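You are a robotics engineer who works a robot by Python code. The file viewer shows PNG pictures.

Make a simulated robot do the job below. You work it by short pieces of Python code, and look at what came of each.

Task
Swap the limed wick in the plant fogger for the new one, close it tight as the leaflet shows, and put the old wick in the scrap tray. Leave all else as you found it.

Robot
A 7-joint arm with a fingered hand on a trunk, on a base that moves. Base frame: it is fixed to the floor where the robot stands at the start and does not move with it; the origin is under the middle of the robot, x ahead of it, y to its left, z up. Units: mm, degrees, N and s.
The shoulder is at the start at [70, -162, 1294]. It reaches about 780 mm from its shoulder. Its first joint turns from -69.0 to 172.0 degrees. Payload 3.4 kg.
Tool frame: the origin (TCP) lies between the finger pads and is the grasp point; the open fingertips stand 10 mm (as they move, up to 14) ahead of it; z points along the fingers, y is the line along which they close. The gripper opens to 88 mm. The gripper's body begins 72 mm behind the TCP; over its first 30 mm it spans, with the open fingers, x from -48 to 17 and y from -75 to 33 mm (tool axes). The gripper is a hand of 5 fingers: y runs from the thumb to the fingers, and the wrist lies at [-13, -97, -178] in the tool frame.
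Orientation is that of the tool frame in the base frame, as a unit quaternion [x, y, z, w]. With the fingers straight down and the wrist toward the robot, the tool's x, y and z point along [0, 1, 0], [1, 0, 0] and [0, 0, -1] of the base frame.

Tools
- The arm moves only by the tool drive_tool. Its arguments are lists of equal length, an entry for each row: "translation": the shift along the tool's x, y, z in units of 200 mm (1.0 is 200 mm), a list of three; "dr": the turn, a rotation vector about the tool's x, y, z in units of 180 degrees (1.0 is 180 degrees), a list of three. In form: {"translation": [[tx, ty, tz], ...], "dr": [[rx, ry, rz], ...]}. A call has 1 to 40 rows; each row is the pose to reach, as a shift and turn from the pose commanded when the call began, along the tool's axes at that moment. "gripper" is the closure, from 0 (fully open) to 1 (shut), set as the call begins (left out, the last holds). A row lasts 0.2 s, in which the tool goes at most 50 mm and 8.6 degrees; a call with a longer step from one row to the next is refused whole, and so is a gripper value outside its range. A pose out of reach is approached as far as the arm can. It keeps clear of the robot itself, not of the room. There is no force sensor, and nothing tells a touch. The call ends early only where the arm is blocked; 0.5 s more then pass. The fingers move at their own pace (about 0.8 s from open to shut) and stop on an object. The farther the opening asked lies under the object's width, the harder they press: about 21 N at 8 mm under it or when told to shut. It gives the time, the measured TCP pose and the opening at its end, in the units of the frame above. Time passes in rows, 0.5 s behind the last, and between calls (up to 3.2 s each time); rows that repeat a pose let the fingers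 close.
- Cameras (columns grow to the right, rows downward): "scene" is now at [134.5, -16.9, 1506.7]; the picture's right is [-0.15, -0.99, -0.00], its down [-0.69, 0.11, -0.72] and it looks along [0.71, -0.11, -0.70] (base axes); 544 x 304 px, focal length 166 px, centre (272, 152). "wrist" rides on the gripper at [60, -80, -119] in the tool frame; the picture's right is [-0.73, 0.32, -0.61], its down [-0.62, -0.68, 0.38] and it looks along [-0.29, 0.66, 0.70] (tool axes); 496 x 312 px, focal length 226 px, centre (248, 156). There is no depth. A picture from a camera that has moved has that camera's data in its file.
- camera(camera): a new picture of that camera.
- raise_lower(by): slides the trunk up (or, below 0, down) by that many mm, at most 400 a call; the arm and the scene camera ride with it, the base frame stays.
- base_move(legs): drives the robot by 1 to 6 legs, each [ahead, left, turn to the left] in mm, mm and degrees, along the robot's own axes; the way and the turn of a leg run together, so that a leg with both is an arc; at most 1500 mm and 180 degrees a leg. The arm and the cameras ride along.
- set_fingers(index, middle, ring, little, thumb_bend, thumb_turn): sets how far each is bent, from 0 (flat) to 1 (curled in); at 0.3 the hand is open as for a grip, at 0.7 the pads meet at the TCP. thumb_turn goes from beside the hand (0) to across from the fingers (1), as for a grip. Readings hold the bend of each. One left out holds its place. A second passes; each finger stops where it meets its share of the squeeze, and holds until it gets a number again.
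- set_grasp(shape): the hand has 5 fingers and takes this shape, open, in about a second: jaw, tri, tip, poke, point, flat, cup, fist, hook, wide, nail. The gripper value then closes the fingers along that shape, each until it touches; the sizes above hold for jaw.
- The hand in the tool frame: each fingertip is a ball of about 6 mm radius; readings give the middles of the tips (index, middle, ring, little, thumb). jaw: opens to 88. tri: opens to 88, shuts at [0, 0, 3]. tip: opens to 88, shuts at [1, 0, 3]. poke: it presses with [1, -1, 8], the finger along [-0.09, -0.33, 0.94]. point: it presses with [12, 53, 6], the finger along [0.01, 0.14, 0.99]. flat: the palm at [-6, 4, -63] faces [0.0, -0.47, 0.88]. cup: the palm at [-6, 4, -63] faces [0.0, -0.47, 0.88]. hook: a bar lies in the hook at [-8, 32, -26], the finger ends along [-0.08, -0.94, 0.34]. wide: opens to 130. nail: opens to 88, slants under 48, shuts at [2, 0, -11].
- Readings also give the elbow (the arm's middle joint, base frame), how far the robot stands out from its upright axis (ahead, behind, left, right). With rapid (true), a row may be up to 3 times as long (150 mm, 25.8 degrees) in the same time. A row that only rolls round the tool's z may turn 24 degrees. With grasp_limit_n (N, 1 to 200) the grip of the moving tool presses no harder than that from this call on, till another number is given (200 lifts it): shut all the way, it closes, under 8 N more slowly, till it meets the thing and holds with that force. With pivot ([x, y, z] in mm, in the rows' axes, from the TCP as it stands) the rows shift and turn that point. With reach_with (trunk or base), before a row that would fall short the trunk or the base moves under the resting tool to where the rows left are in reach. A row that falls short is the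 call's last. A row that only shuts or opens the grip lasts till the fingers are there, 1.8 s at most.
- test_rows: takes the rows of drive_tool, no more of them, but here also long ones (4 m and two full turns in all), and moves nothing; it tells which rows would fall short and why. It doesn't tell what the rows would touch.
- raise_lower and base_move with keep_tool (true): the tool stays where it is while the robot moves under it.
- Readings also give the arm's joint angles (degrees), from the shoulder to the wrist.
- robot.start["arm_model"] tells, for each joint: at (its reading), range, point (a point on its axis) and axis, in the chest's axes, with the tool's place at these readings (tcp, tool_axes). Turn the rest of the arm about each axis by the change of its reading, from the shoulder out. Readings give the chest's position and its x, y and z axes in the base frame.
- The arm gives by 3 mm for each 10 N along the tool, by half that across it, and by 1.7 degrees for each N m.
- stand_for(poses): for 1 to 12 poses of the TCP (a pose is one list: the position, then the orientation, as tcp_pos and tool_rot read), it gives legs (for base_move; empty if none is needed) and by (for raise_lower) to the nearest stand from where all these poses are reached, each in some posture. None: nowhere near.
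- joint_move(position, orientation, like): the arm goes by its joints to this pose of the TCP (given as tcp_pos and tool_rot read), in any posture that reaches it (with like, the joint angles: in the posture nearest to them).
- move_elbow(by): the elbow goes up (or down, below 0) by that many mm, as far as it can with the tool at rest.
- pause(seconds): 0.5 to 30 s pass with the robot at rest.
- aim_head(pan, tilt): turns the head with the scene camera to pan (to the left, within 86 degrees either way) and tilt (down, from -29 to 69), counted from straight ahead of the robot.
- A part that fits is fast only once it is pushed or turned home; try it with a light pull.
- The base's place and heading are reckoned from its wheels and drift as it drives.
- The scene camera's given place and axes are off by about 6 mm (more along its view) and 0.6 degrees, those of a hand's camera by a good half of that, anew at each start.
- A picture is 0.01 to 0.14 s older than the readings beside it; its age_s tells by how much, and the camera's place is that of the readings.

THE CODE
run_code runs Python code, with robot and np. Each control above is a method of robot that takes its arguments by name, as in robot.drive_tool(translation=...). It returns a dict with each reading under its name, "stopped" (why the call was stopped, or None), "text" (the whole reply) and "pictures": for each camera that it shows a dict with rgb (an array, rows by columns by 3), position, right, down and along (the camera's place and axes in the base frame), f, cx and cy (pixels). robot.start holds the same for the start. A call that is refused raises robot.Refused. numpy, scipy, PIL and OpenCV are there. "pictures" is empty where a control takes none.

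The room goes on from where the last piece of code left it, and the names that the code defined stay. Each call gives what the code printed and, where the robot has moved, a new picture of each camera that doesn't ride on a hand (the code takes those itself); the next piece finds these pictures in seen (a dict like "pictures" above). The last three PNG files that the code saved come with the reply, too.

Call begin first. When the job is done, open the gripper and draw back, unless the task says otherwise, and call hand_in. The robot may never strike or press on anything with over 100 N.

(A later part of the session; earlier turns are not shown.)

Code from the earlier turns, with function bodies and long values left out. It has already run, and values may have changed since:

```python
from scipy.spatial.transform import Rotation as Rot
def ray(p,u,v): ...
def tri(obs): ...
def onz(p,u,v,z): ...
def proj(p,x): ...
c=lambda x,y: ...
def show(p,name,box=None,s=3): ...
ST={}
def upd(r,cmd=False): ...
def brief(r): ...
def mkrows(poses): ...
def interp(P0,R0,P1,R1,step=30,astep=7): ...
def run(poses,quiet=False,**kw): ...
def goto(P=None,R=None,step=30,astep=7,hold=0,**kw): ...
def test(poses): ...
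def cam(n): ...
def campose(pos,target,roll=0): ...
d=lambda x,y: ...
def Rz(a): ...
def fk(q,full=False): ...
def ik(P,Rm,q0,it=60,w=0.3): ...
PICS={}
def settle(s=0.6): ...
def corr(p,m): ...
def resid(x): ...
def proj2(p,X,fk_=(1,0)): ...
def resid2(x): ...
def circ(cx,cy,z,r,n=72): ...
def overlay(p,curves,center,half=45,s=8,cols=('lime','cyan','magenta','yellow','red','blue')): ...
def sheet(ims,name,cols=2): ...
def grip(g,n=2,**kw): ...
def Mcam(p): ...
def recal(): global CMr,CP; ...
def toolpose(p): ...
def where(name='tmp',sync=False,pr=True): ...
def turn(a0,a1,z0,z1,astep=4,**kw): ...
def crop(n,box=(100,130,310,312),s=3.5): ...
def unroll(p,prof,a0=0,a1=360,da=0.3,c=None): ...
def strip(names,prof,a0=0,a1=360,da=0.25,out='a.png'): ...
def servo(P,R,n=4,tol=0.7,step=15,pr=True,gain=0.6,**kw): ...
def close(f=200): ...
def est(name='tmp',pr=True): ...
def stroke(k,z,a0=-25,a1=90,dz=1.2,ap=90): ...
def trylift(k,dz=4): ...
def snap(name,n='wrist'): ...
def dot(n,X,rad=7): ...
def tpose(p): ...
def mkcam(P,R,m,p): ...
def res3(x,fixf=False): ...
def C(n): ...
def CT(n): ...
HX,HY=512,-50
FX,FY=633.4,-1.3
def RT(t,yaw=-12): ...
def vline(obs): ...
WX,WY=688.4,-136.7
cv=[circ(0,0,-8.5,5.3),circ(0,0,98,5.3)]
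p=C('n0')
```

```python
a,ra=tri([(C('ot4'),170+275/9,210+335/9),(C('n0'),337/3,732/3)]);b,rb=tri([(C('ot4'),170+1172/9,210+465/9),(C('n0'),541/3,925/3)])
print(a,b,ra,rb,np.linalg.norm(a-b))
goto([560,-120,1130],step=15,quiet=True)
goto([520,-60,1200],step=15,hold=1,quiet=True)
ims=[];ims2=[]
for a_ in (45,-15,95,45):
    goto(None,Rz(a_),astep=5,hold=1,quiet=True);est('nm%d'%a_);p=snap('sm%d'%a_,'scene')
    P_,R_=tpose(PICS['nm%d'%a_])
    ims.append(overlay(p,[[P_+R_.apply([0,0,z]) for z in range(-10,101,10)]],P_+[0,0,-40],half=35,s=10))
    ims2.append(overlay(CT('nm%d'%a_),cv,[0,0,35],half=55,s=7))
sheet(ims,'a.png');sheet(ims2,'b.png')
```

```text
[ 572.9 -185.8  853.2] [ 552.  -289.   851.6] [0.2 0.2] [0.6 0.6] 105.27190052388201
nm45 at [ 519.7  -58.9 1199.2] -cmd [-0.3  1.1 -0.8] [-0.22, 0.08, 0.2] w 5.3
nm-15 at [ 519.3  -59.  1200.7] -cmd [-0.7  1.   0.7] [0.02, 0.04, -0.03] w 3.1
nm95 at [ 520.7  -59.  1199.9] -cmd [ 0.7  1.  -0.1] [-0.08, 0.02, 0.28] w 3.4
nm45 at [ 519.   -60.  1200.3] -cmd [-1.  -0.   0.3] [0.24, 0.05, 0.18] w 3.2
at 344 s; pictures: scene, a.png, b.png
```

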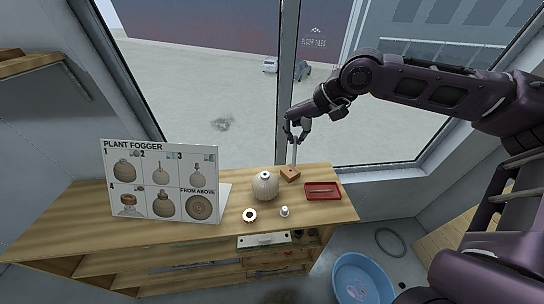

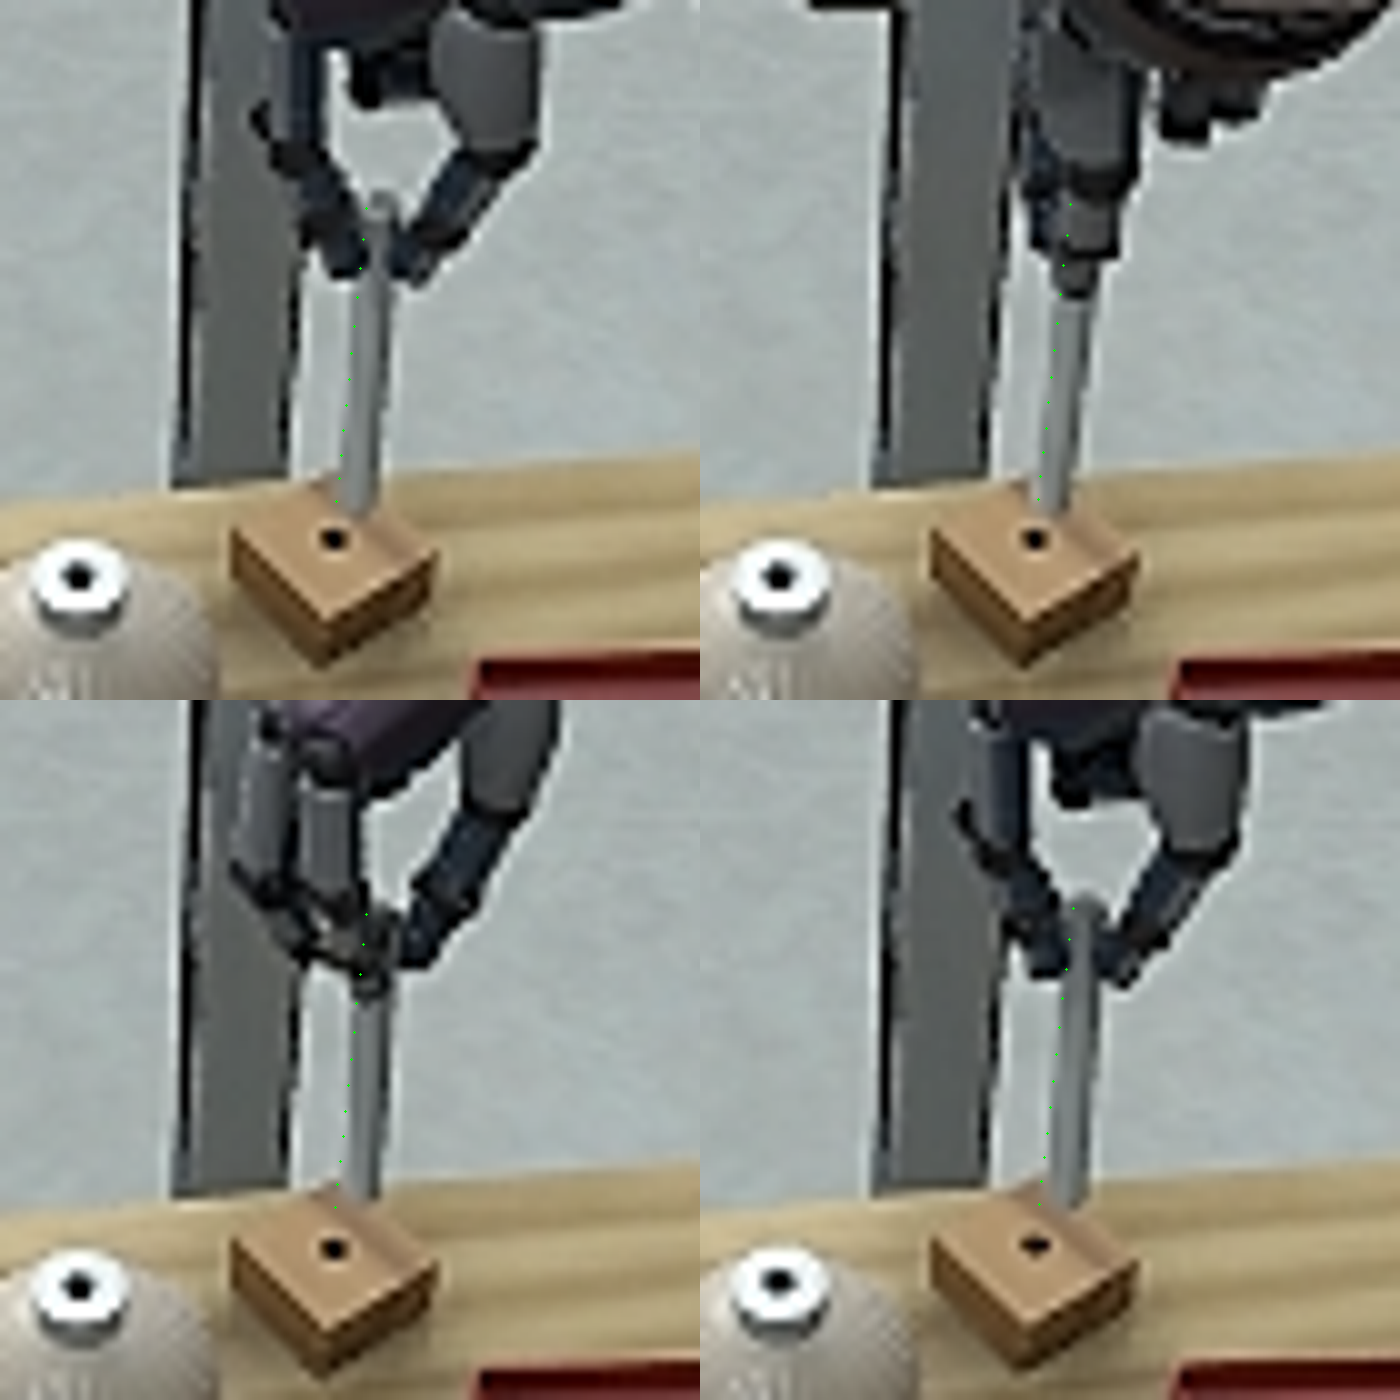

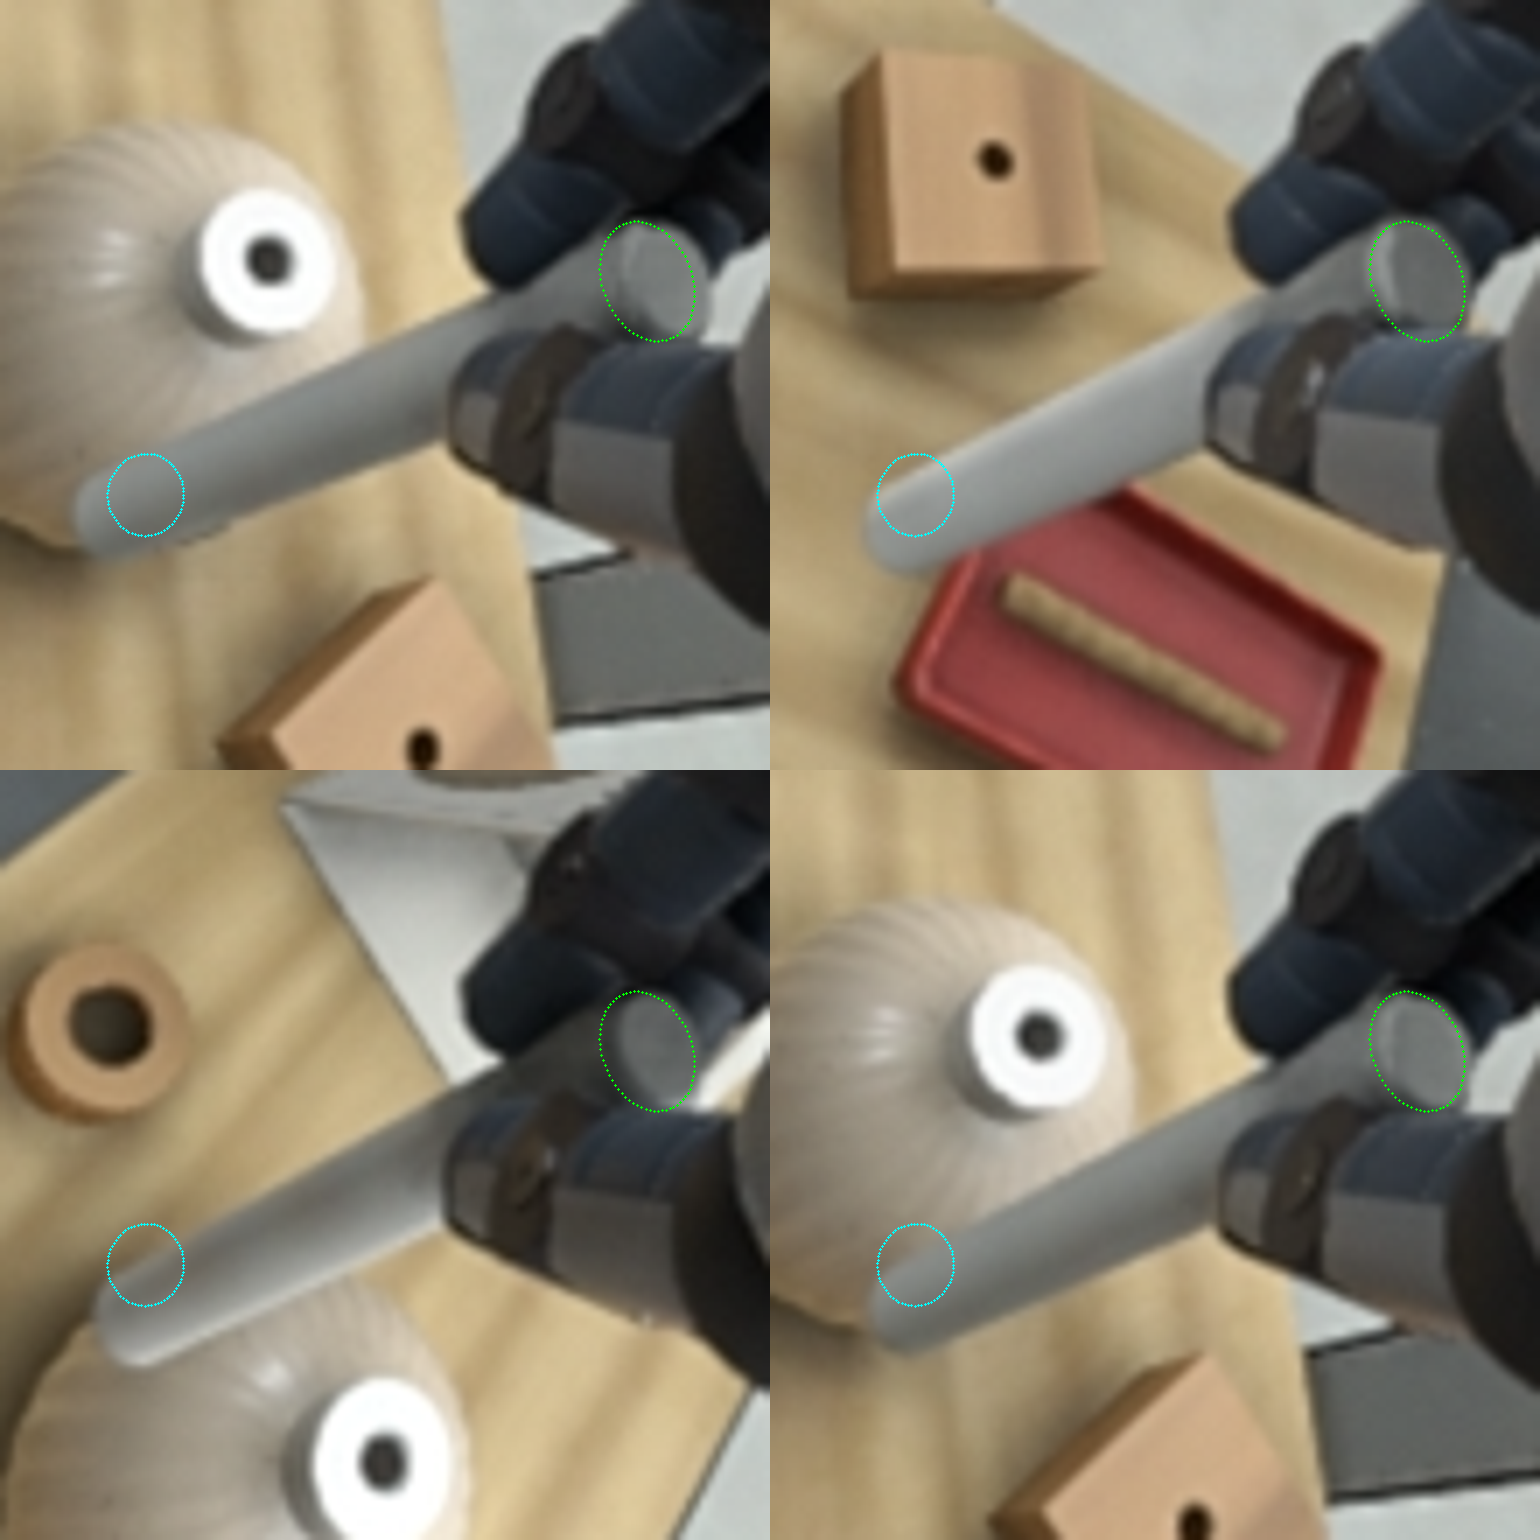

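```python
def endpx(crop_xy,center=[0,0,35],half=55,s=7,n='nm45'):
    u=proj(CT(n),center);return np.array([int(u[0]-half),int(u[1]-half)])+np.array(crop_xy)/s
for nm,xy in (('first',(115,518)),('-15',(906-770,534)),('95',(139,1323-770)),('last',(909-770,1314-770))):
    u=endpx(xy);print(nm,[onz(CT('nm45'),*u,z) for z in (97,100,103)])
print('top',[onz(CT('nm45'),*endpx((1432-770,1050-770)),z) for z in (-8.5,-10)])
E=onz(CT('nm45'),*u,99);TOP=np.array([-0.5,-0.5,-8.5])
def plumb(E,yaw=45):
    d=E-TOP;d/=np.linalg.norm(d);ax=np.cross(d,[0,0,1]);ang=np.arcsin(np.linalg.norm(ax))
    return Rz(yaw)*Rot.from_rotvec(ax/np.linalg.norm(ax)*ang)
Rp=plumb(E);print(Rp.apply(E-TOP))
goto(np.array([FX,FY,1000])-Rp.apply(E),Rp,step=12,quiet=True)
goto(np.array([FX,FY,964])-Rp.apply(E),Rp,step=6,hold=1,quiet=True);est('i0')
def ov(n,E,zend=None,half=30,s=12):
    P_,R_=tpose(PICS[n]);X=P_+R_.apply(E)
    return overlay(C(n),[circ(FX,FY,952,18.7),circ(FX,FY,952,7.5),circ(X[0],X[1],X[2],5.6)],[FX,FY,955],half=half,s=s)
p=snap('si0','scene')
sheet([ov('i0',E),overlay(p,[],[FX,FY,990],half=30,s=12)],'a.png')
```

```text
first [array([ 2.4, -5.1, 97. ]), array([  1.6,  -4.1, 100. ]), array([  0.8,  -3. , 103. ])]
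-15 [array([-1.1, -5.3, 97. ]), array([ -2. ,  -4.3, 100. ]), array([ -2.8,  -3.3, 103. ])]
95 [array([-2.8, -7.2, 97. ]), array([ -3.6,  -6.2, 100. ]), array([ -4.5,  -5.2, 103. ])]
last [array([-2.2, -6.2, 97. ]), array([ -3. ,  -5.2, 100. ]), array([ -3.9,  -4.2, 103. ])]
top [array([-1.3,  1. , -8.5]), array([ -0.4,  -0.1, -10. ])]
[  -0.     0.  -107.6]
i0 at [ 632.8   -0.1 1063.3] -cmd [-0.7  0.   0.1] [-0.43, -0.12, 0.12] w 3.3
at 349 s; pictures: scene, a.png
```

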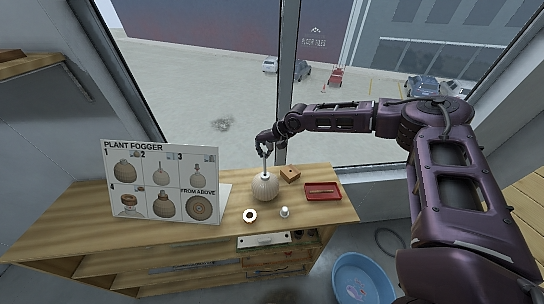

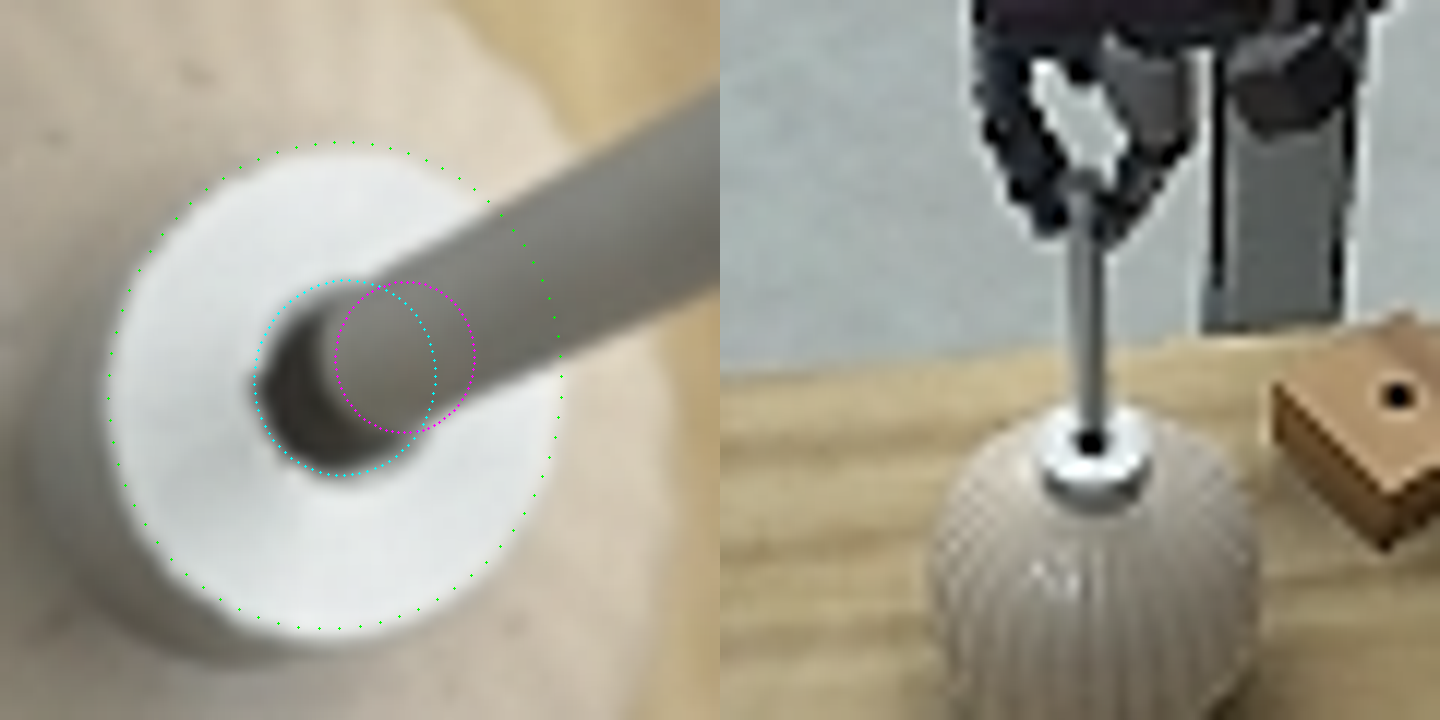

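```python
E=E+Rp.inv().apply([-1.2,0.2,0])
goto(np.array([FX+0.3,FY-0.3,956])-Rp.apply(E),Rp,step=2,hold=1,quiet=True);est('i1')
p=snap('si1','scene')
sheet([ov('i1',E),overlay(p,[],[FX,FY,990],half=30,s=12)],'a.png')
```

```text
i1 at [ 634.3    0.  1055.5] -cmd [-0.8  0.7  0.3] [-0.49, -0.09, 0.06] w 3.9
at 351 s; pictures: scene, a.png
```

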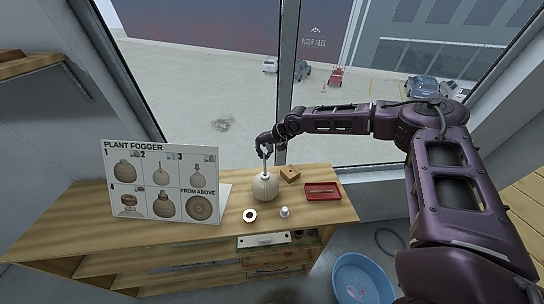

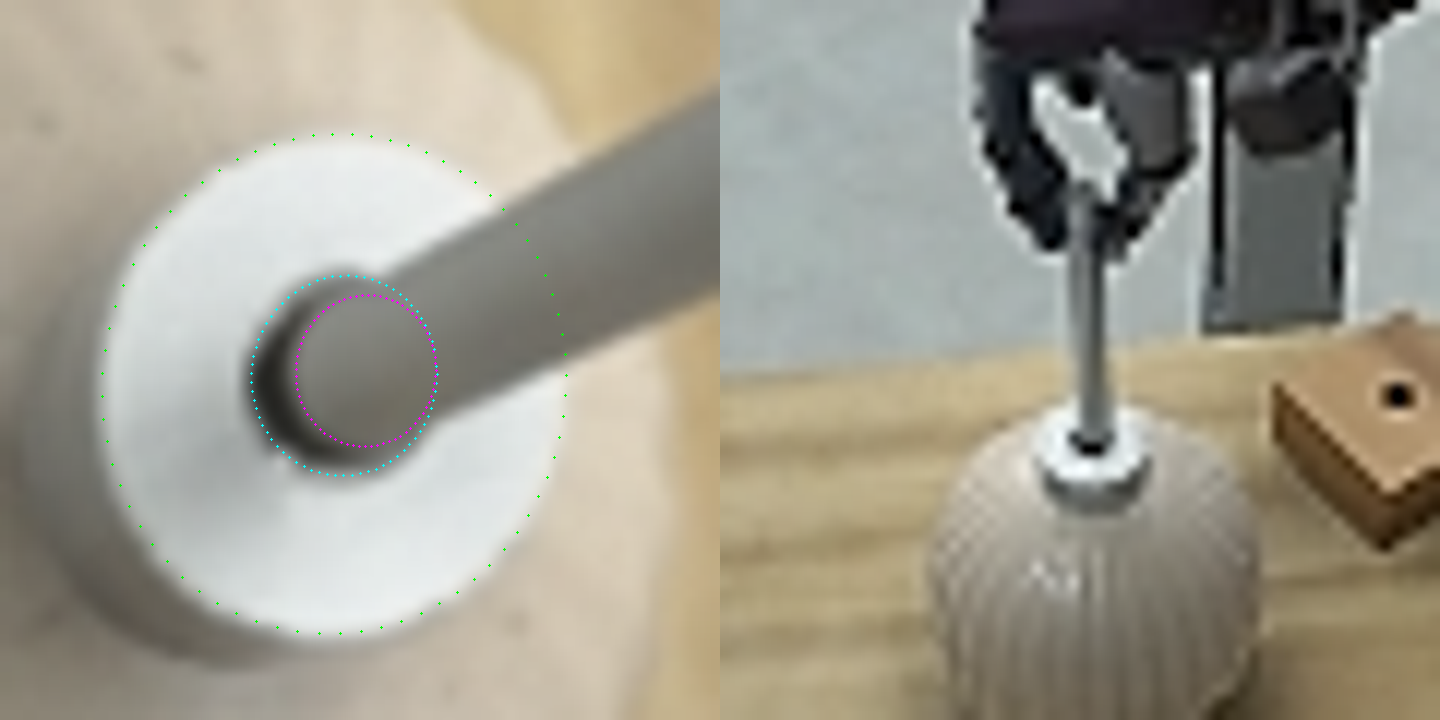

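```python
goto(np.array([FX+0.3,FY-0.3,949])-Rp.apply(E),Rp,step=1.5,hold=1,quiet=True);est('i2')
goto(np.array([FX+0.3,FY-0.3,942])-Rp.apply(E),Rp,step=1.5,hold=1,quiet=True);est('i3')
sheet([crop(n,(160,160,280,260),6.5) for n in ('i1','i2','i3')],'a.png')
```

```text
i2 at [ 633.9   -0.3 1048. ] -cmd [-1.1  0.4 -0.2] [-0.23, 0.4, -0.01] w 3.9
i3 at [ 633.6   -1.  1041.3] -cmd [-1.4 -0.3  0.1] [-0.25, 0.41, 0.02] w 3.9
at 354 s; pictures: scene, a.png
```

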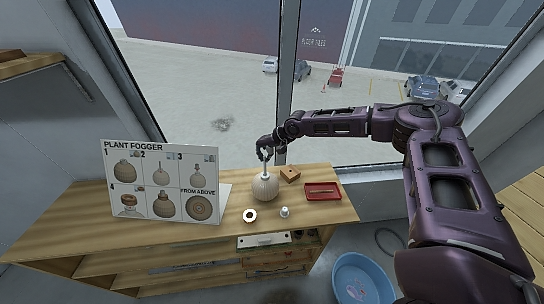

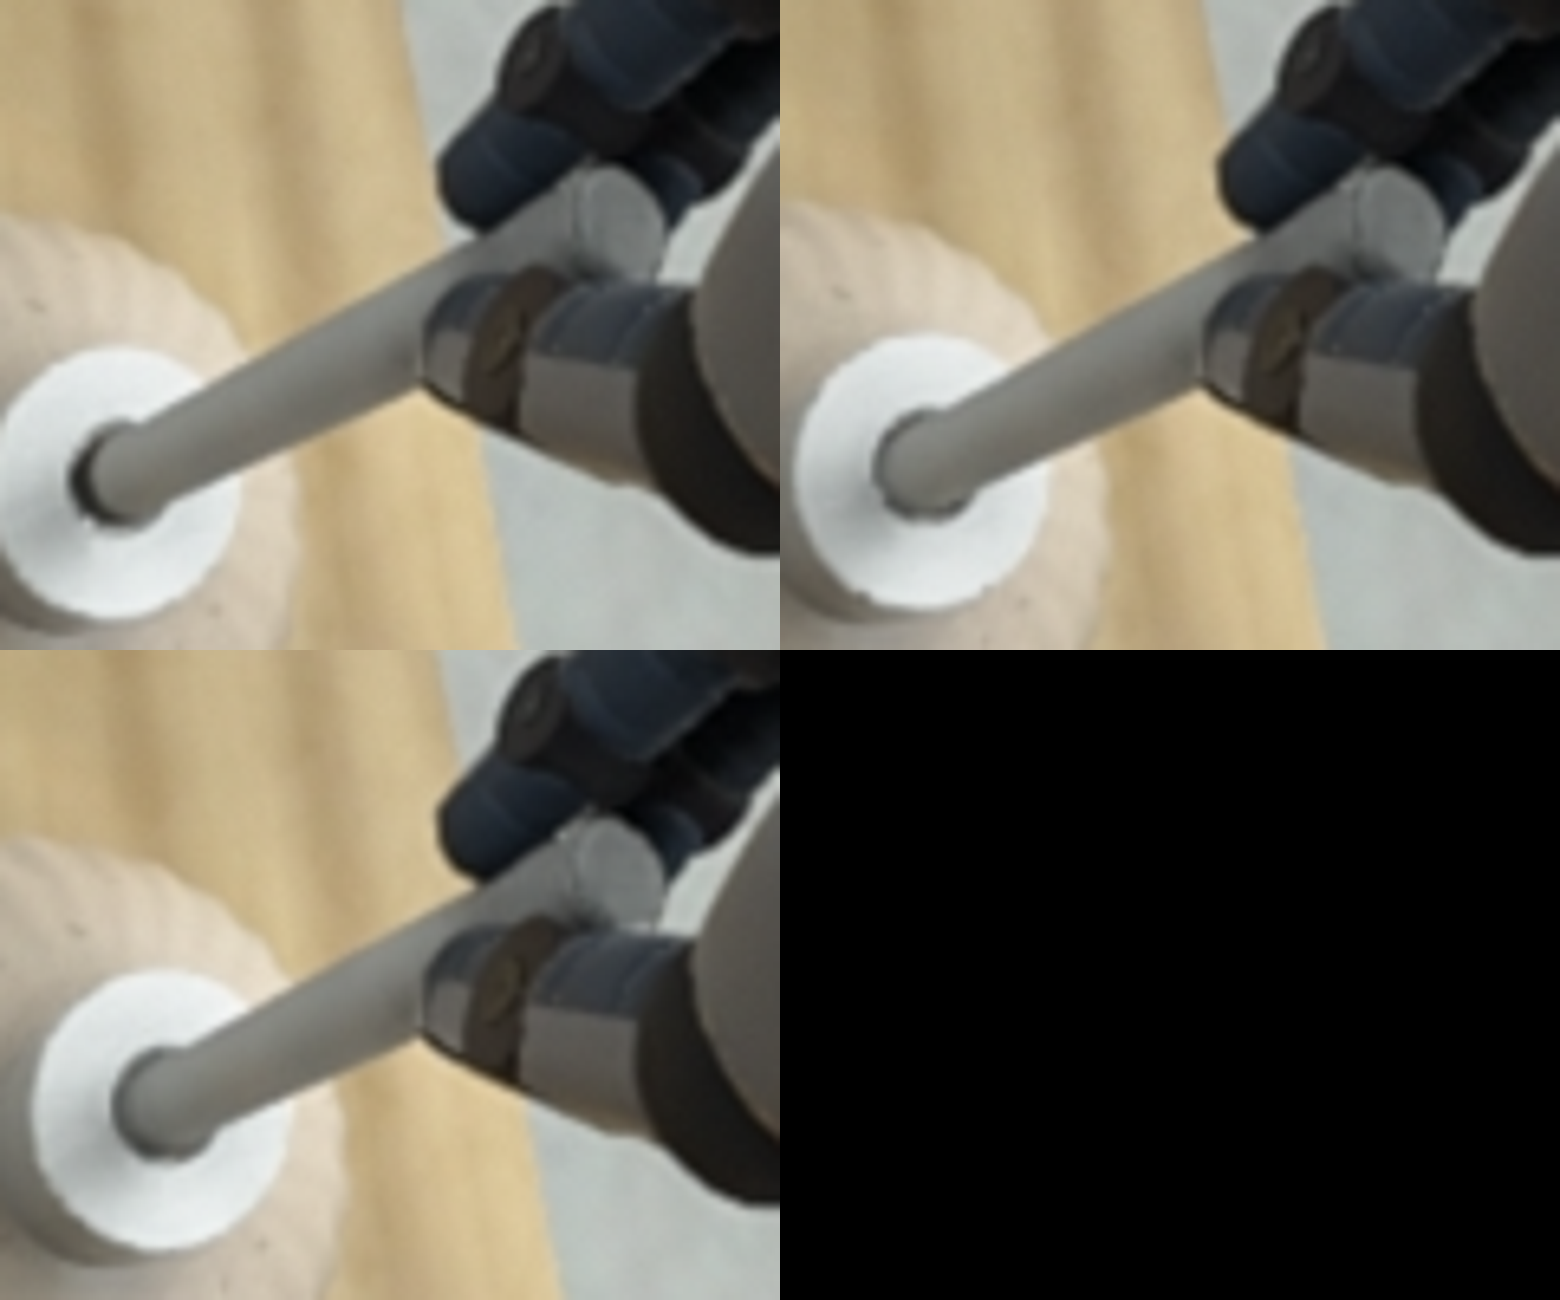

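```python
x,y=FX+1.2,FY+0.2
goto([x,y,1005],step=3,hold=1,quiet=True);est('i4')
goto([x,y,975],step=3,hold=1,quiet=True);est('i5')
goto([x,y,969],step=1.5,hold=1,quiet=True);est('i6')
goto([x,y,966.5],step=1.5,hold=1,quiet=True);est('i7')
sheet([crop(n,(180,150,290,250),7) for n in ('i4','i5','i6','i7')],'a.png')
```

```text
i4 at [ 634.    -0.8 1005.1] -cmd [-0.6  0.3  0.1] [-0.24, 0.37, 0.05] w 4.0
i5 at [633.1  -1.2 975.1] -cmd [-1.5 -0.1  0.1] [-0.27, 0.38, 0.03] w 4.6
i6 at [633.8  -1.3 968.2] -cmd [-0.8 -0.2 -0.8] [-0.21, 0.4, -0.01] w 4.6
i7 at [633.2  -0.1 967.8] -cmd [-1.4  1.   1.3] [-0.19, 0.38, -0.01] w 4.7
at 361 s; pictures: scene, a.png
```

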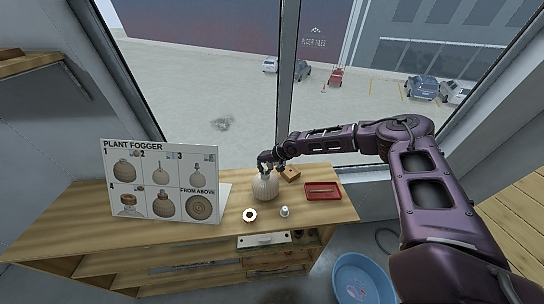

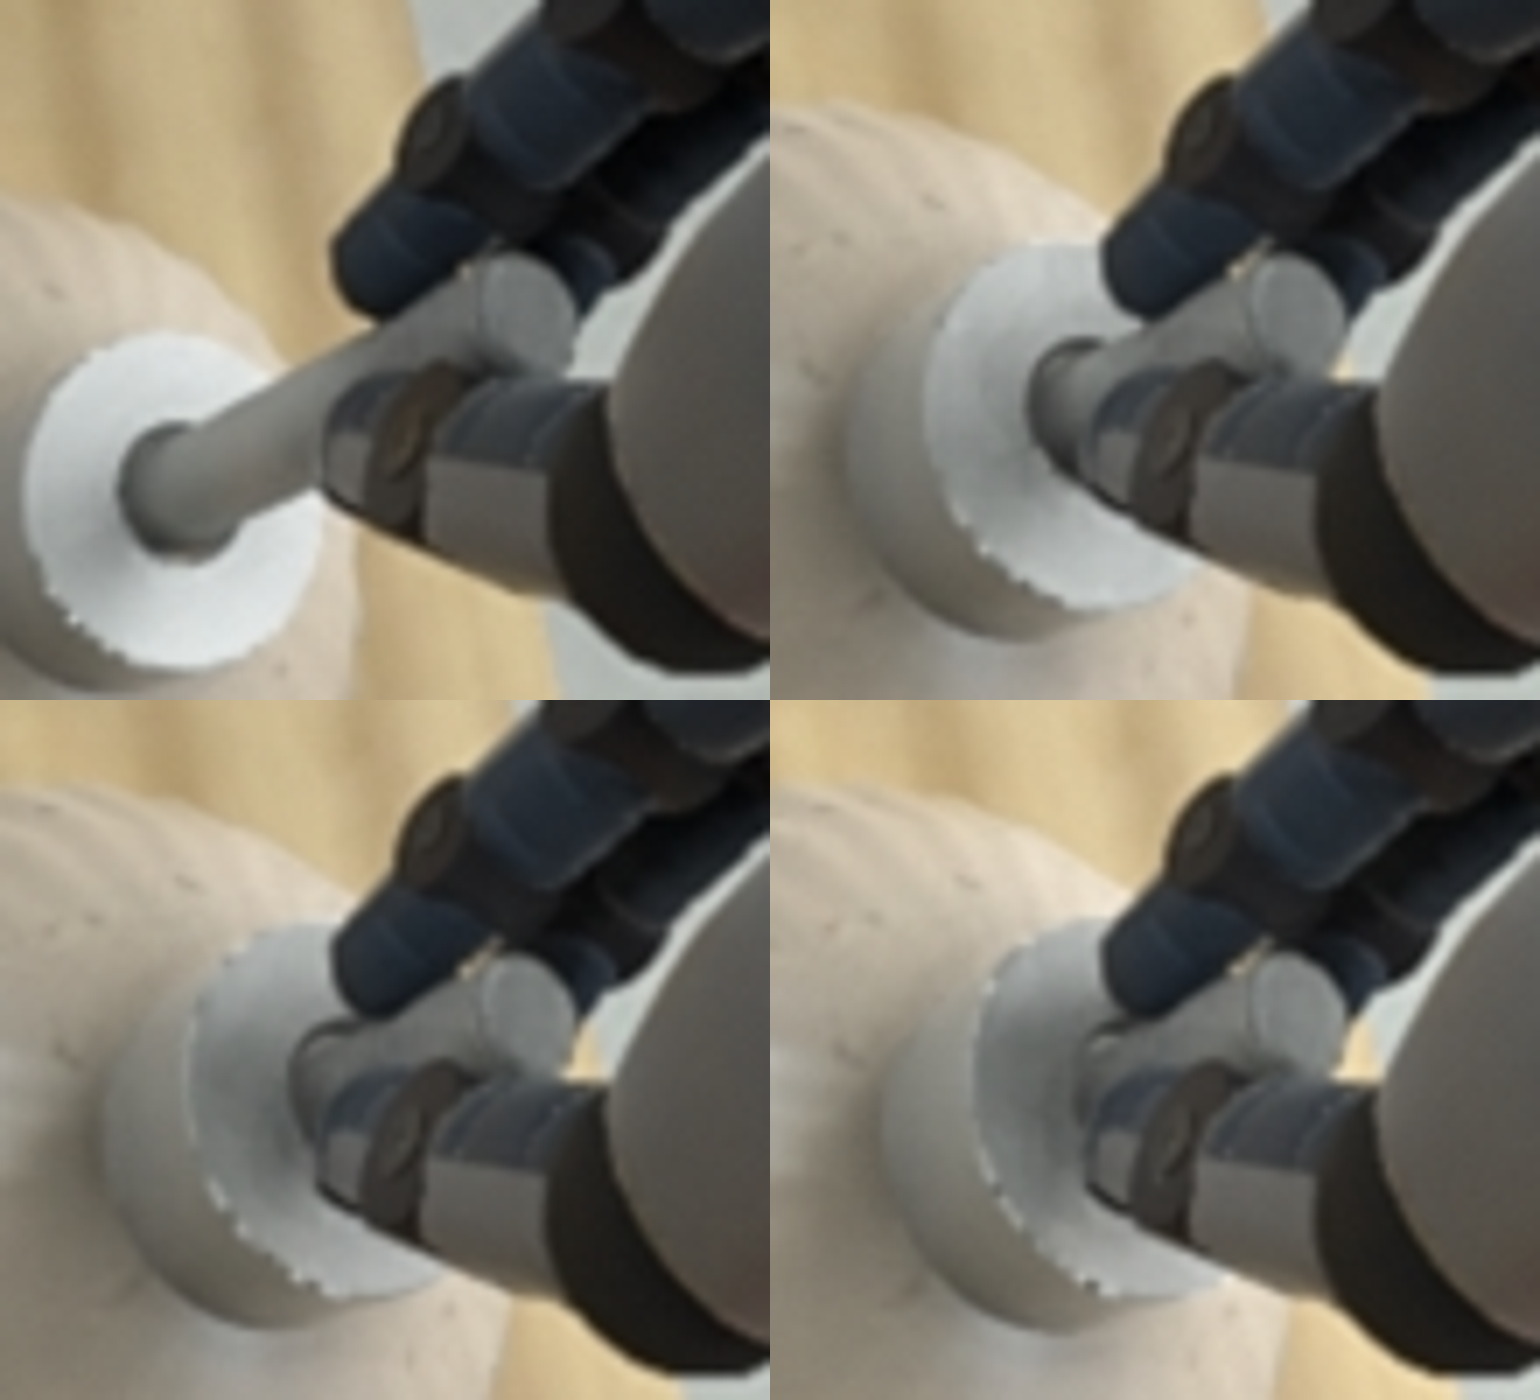

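```python
goto([x,y,965],step=1.5,hold=1,quiet=True);est('i8')
goto([x,y,967],step=2,quiet=True)
grip(0.75,n=3);grip(0.55,n=2);est('i9')
goto([x,y,1020],step=10,quiet=True)
goto([570,-75,990],Rot.from_euler('y',-30,degrees=True)*Rz(15),hold=1,quiet=True);est('i10')
cv=[circ(FX,FY,952,18.7),circ(FX,FY,952,7.5),circ(FX,FY,977,5.5)]
sheet([overlay(C(n),cv,[FX,FY,960],half=45,s=8) for n in ('v1','i10')],'b.png')
```

```text
i8 at [633.3   0.1 967.4] -cmd [-1.3  1.2  2.4] [-0.18, 0.34, 0.06] w 4.7
g 0.75 w 21.6 tips [[7.4, 16.9, 3.0], [-6.7, 16.8, 2.1], [-21.3, -6.4, -48.4], [-30.8, -5.7, -53.6], [0.2, -18.6, 3.0]] bend [0.59, 0.6, 0.96, 0.97, 0.6, 1.0] None
g 0.55 w 38.4 tips [[7.4, 25.5, 3.9], [-6.5, 25.4, 3.3], [-20.4, -6.0, -45.9], [-30.3, -7.0, -52.9], [-0.2, -27.0, 2.5]] bend [0.52, 0.52, 0.95, 0.96, 0.53, 1.0] None
i9 at [633.4  -0.1 967.8] -cmd [-1.2  1.   0.8] [-0.15, 0.38, 0.02] w 38.4
i10 at [570.5 -74.2 989.2] -cmd [ 0.5  0.8 -0.8] [-0.22, 0.11, 0.31] w 38.4
at 369 s; pictures: scene, b.png
```

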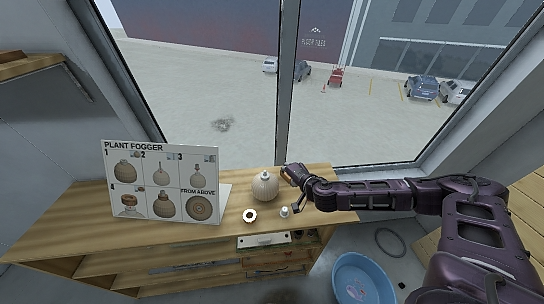

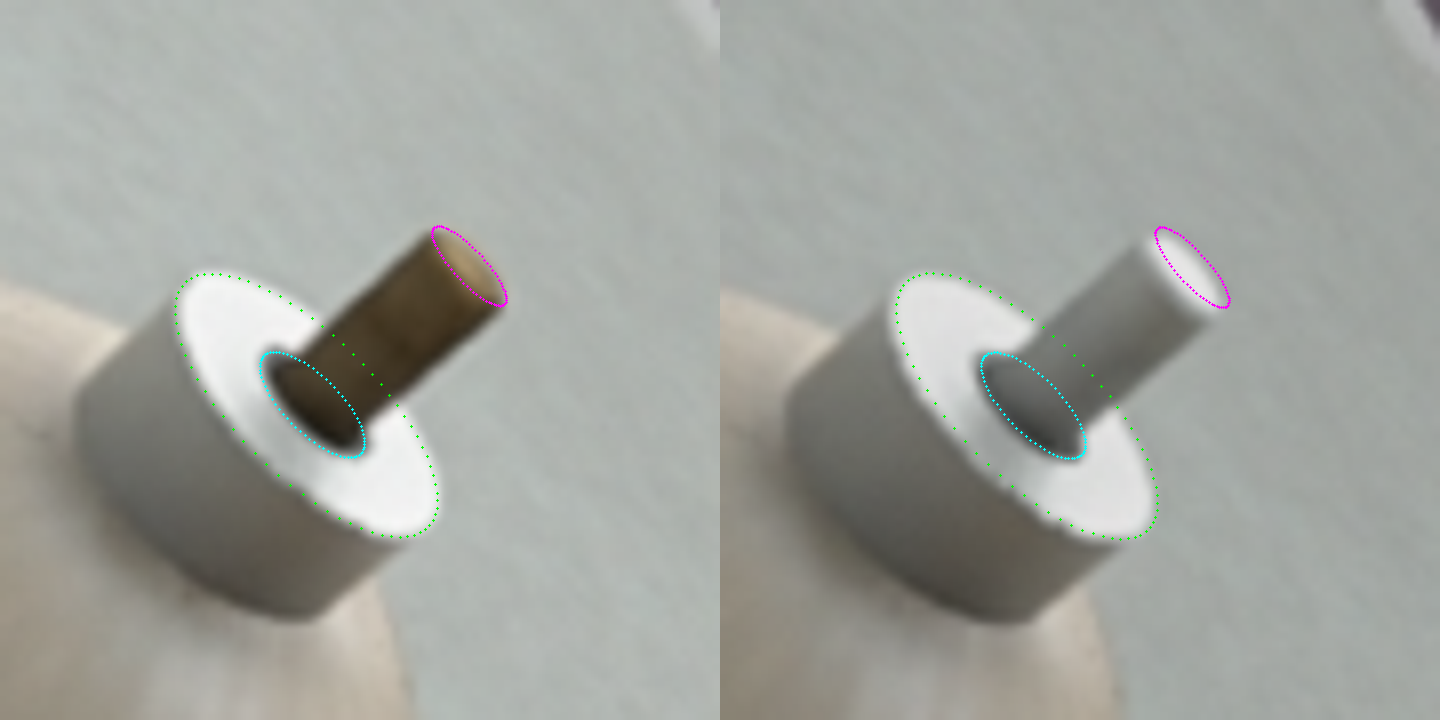

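```python
HN=tri([(C(n),*dot(n,[511,-50,876])) for n in ('p_open','p_up')]);print(HN)
goto([530,-70,1010],Rz(45),quiet=True,gripper=0.5)
goto([HX,HY,915],Rz(45),step=15,hold=1,quiet=True);est('q0')
goto([HX,HY,864],Rz(45),step=10,hold=1,quiet=True);est('q1')
for n in ('p_open','p_up','q0','q1'): print(n,dot(n,[511,-50,876]),onz(C(n),*dot(n,[511,-50,876]),876.5))
sheet([crop(n,(170,150,290,260),6) for n in ('p_open','q1')],'a.png')
```

```text
(array([508.4, -51.3, 878.3]), array([0.4, 0.4]))
q0 at [510.9 -50.2 914.2] -cmd [-1.1 -0.2 -0.8] [-0.07, 0.12, 0.35] w 43.1
q1 at [511.  -51.3 862.9] -cmd [-1.  -1.3 -1.1] [-0.04, 0.24, 0.33] w 43.1
p_open [257.5 194.4] [510.1 -51.4 876.5]
p_up [216.8 212.2] [509.4 -50.7 876.5]
q0 [214.1 212.6] [509.1 -50.6 876.5]
q1 [257.9 194.2] [509.1 -51.8 876.5]
at 374 s; pictures: scene, a.png
```

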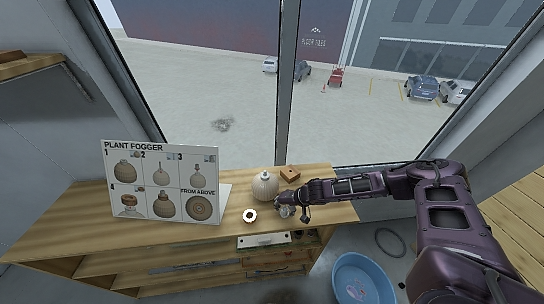

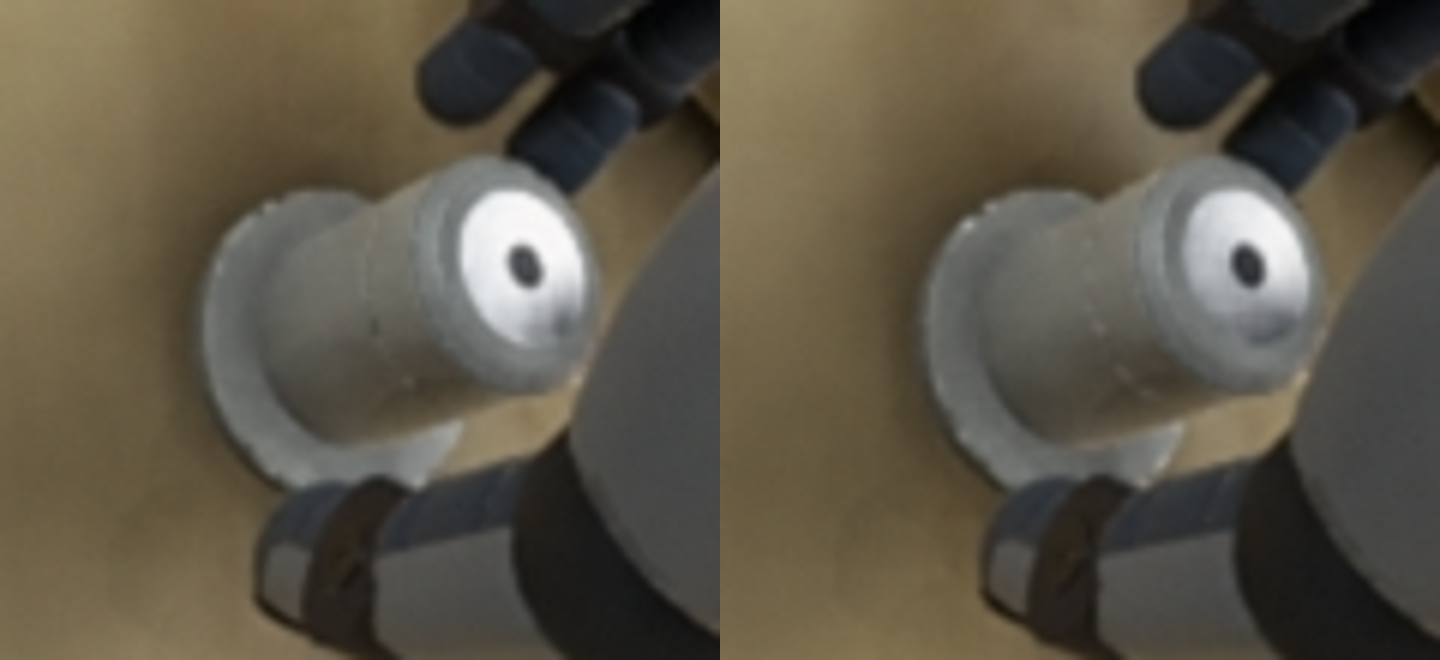

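```python
goto([HX-1.5,HY-0.3,864.3],step=2,hold=1,quiet=True,gripper=0.62);est('q2')
grip(1.0,n=4,grasp_limit_n=4);est('q3')
grip(1.0,n=5,grasp_limit_n=10);est('q4')
goto([HX-1.5,HY,890],step=6,quiet=True)
goto([HX,HY,1030],step=20,quiet=True)
goto([FX,FY,1030],step=20,hold=1,quiet=True);est('q5')
cv=[circ(0,0,-11.6,12.3),circ(0,0,19.3,17.8),circ(0,0,22.7,17.8),circ(0,0,-13,1)]
sheet([overlay(CT(n),cv,[0,0,10],half=48,s=8) for n in ('q2','q4','q5','h5')],'a.png')
```

```text
q2 at [510.1 -50.6 864.8] -cmd [-0.4 -0.3  0.5] [-0.05, 0.12, 0.25] w 32.5
g 1.0 w 16.4 tips [[6.8, 15.2, 4.7], [-6.2, 14.2, 3.7], [-21.1, -6.2, -50.5], [-30.0, -6.9, -54.6], [0.3, -16.7, 2.5]] bend [0.62, 0.62, 0.98, 0.99, 0.61, 1.0] None
q3 at [510.  -50.2 864.7] -cmd [-0.5  0.1  0.4] [-0.05, 0.12, 0.25] w 16.4
g 1.0 w 15.7 tips [[7.9, 13.2, 4.3], [-7.6, 13.9, 2.9], [-21.4, -4.3, -54.7], [-31.3, -4.9, -58.7], [0.2, -15.8, 2.6]] bend [0.63, 0.63, 1.0, 1.0, 0.62, 1.0] None
q4 at [510.  -50.2 864.6] -cmd [-0.5  0.1  0.3] [-0.05, 0.12, 0.25] w 15.7
q5 at [ 634.4   -0.9 1029.3] -cmd [ 1.   0.4 -0.7] [-0.06, 0.2, 0.3] w 14.2
at 383 s; pictures: scene, a.png
```

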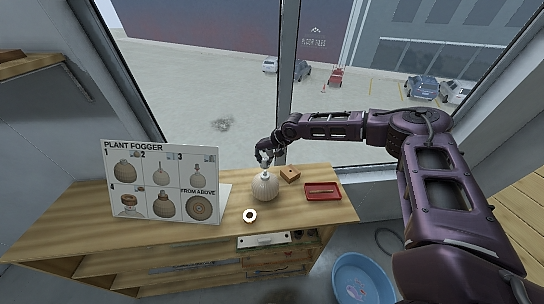

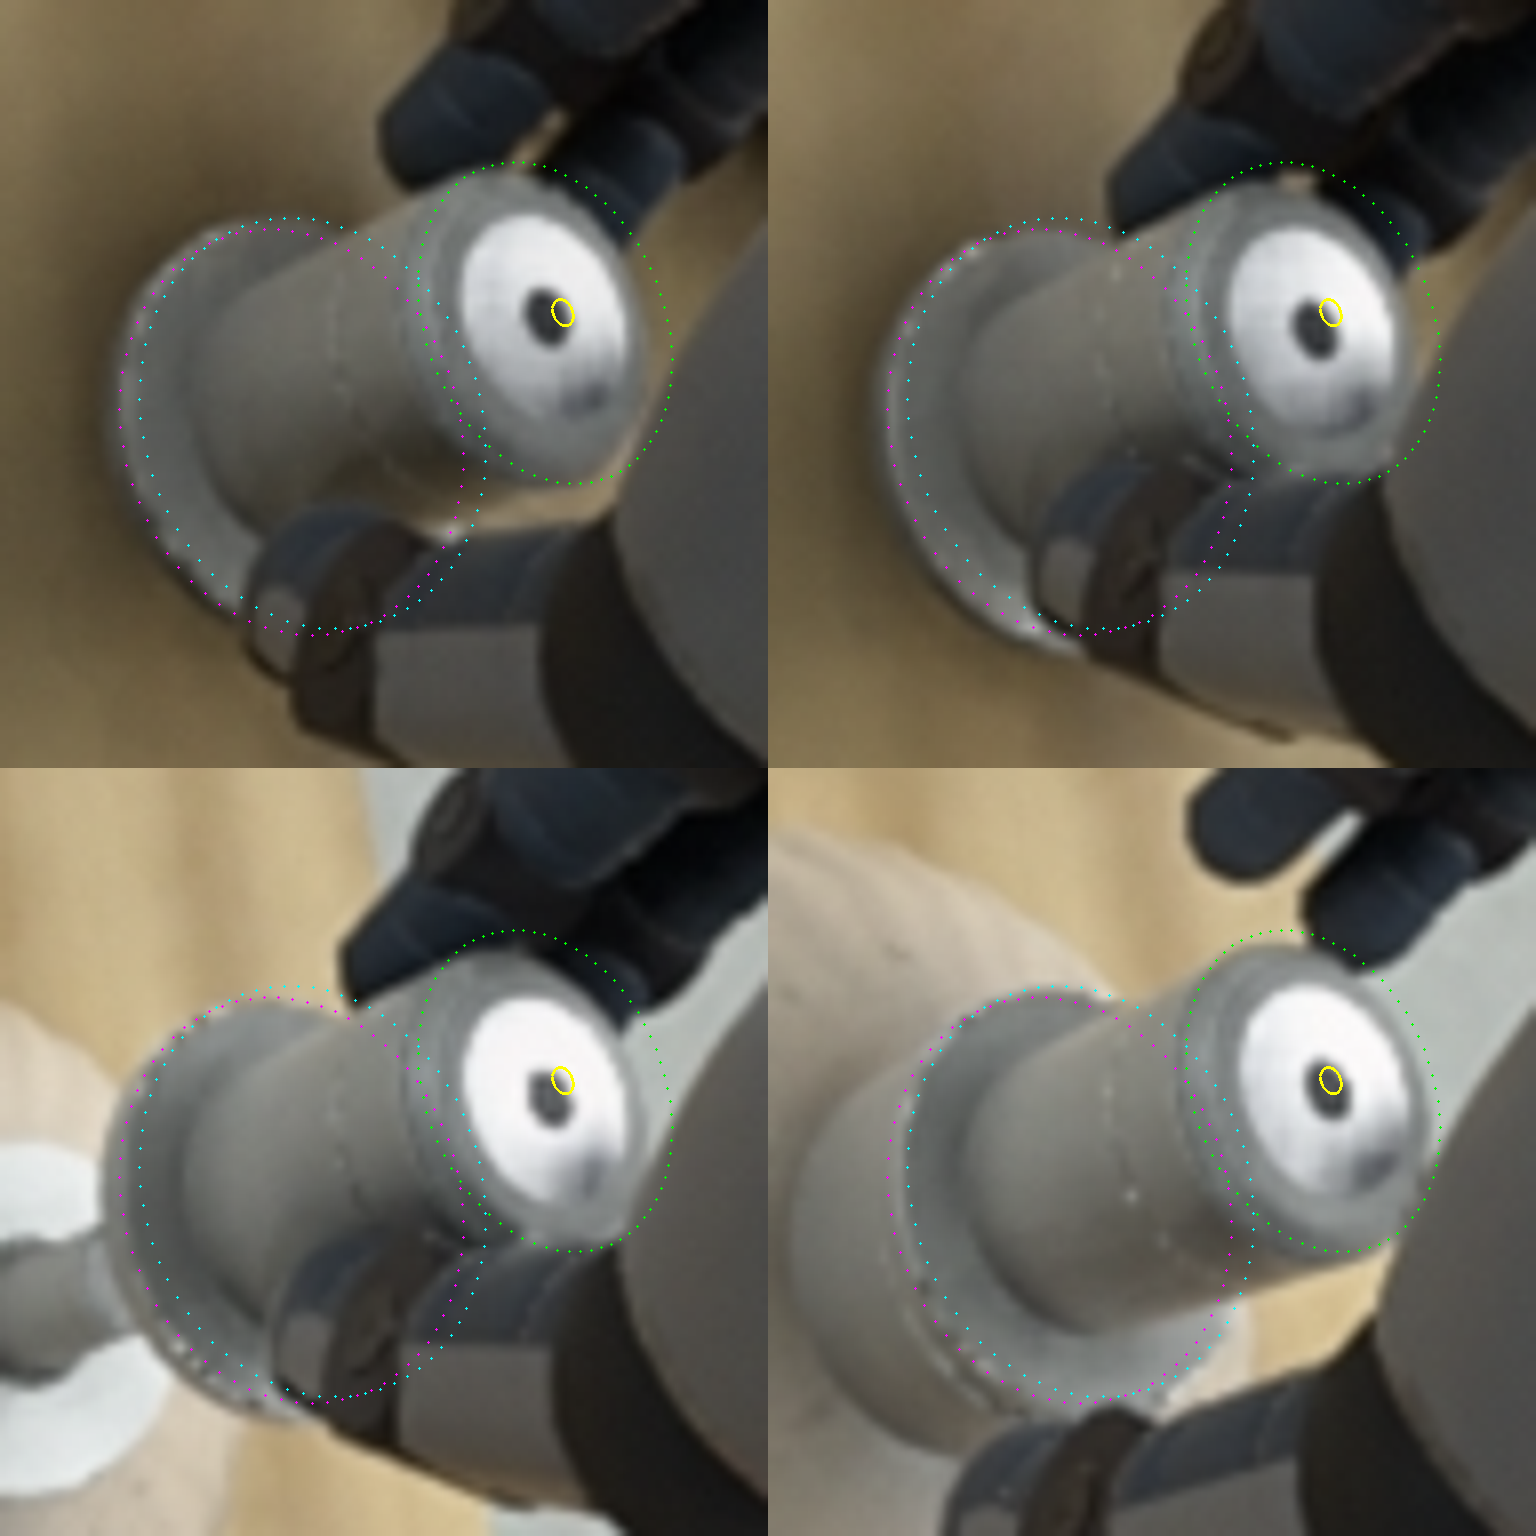

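```python
print(onz(CT('q5'),*dot('q5',ST['p']+[0,0,12]),-11.7))
HB=np.array([0,-1.2,24.])
tgt=np.array([FX,FY,0])-Rz(45).apply(HB)*[1,1,0];print(tgt)
x,y=tgt[0]-0.3,tgt[1]-0.2
for i,z in enumerate((1008,1002,997,990)):
    goto([x,y,z],step=2,hold=1,quiet=True);e,er=est('r%d'%i);print(dot('r%d'%i,ST['p']+[0,0,12]))
    if e[2]>1.8:break
sheet([crop('r%d'%k,(170,150,290,260),6) for k in range(i+1)],'a.png')
```

```text
[ -0.2  -1.1 -11.7]
[634.2  -0.5   0. ]
r0 at [ 633.5   -0.1 1007.1] -cmd [-0.4  0.5 -0.9] [-0.1, 0.16, 0.29] w 14.1
[256.9 195.4]
r1 at [ 633.5    0.1 1002.1] -cmd [-0.5  0.7  0.1] [-0.11, 0.2, 0.33] w 14.1
[256.8 195.4]
r2 at [633.4   0.5 996.9] -cmd [-0.5  1.1 -0.1] [-0.08, 0.22, 0.23] w 14.1
[256.9 195.4]
r3 at [632.8   0.3 990.4] -cmd [-1.2  1.   0.4] [-0.1, 0.23, 0.33] w 14.1
[256.9 195.4]
at 390 s; pictures: scene, a.png
```

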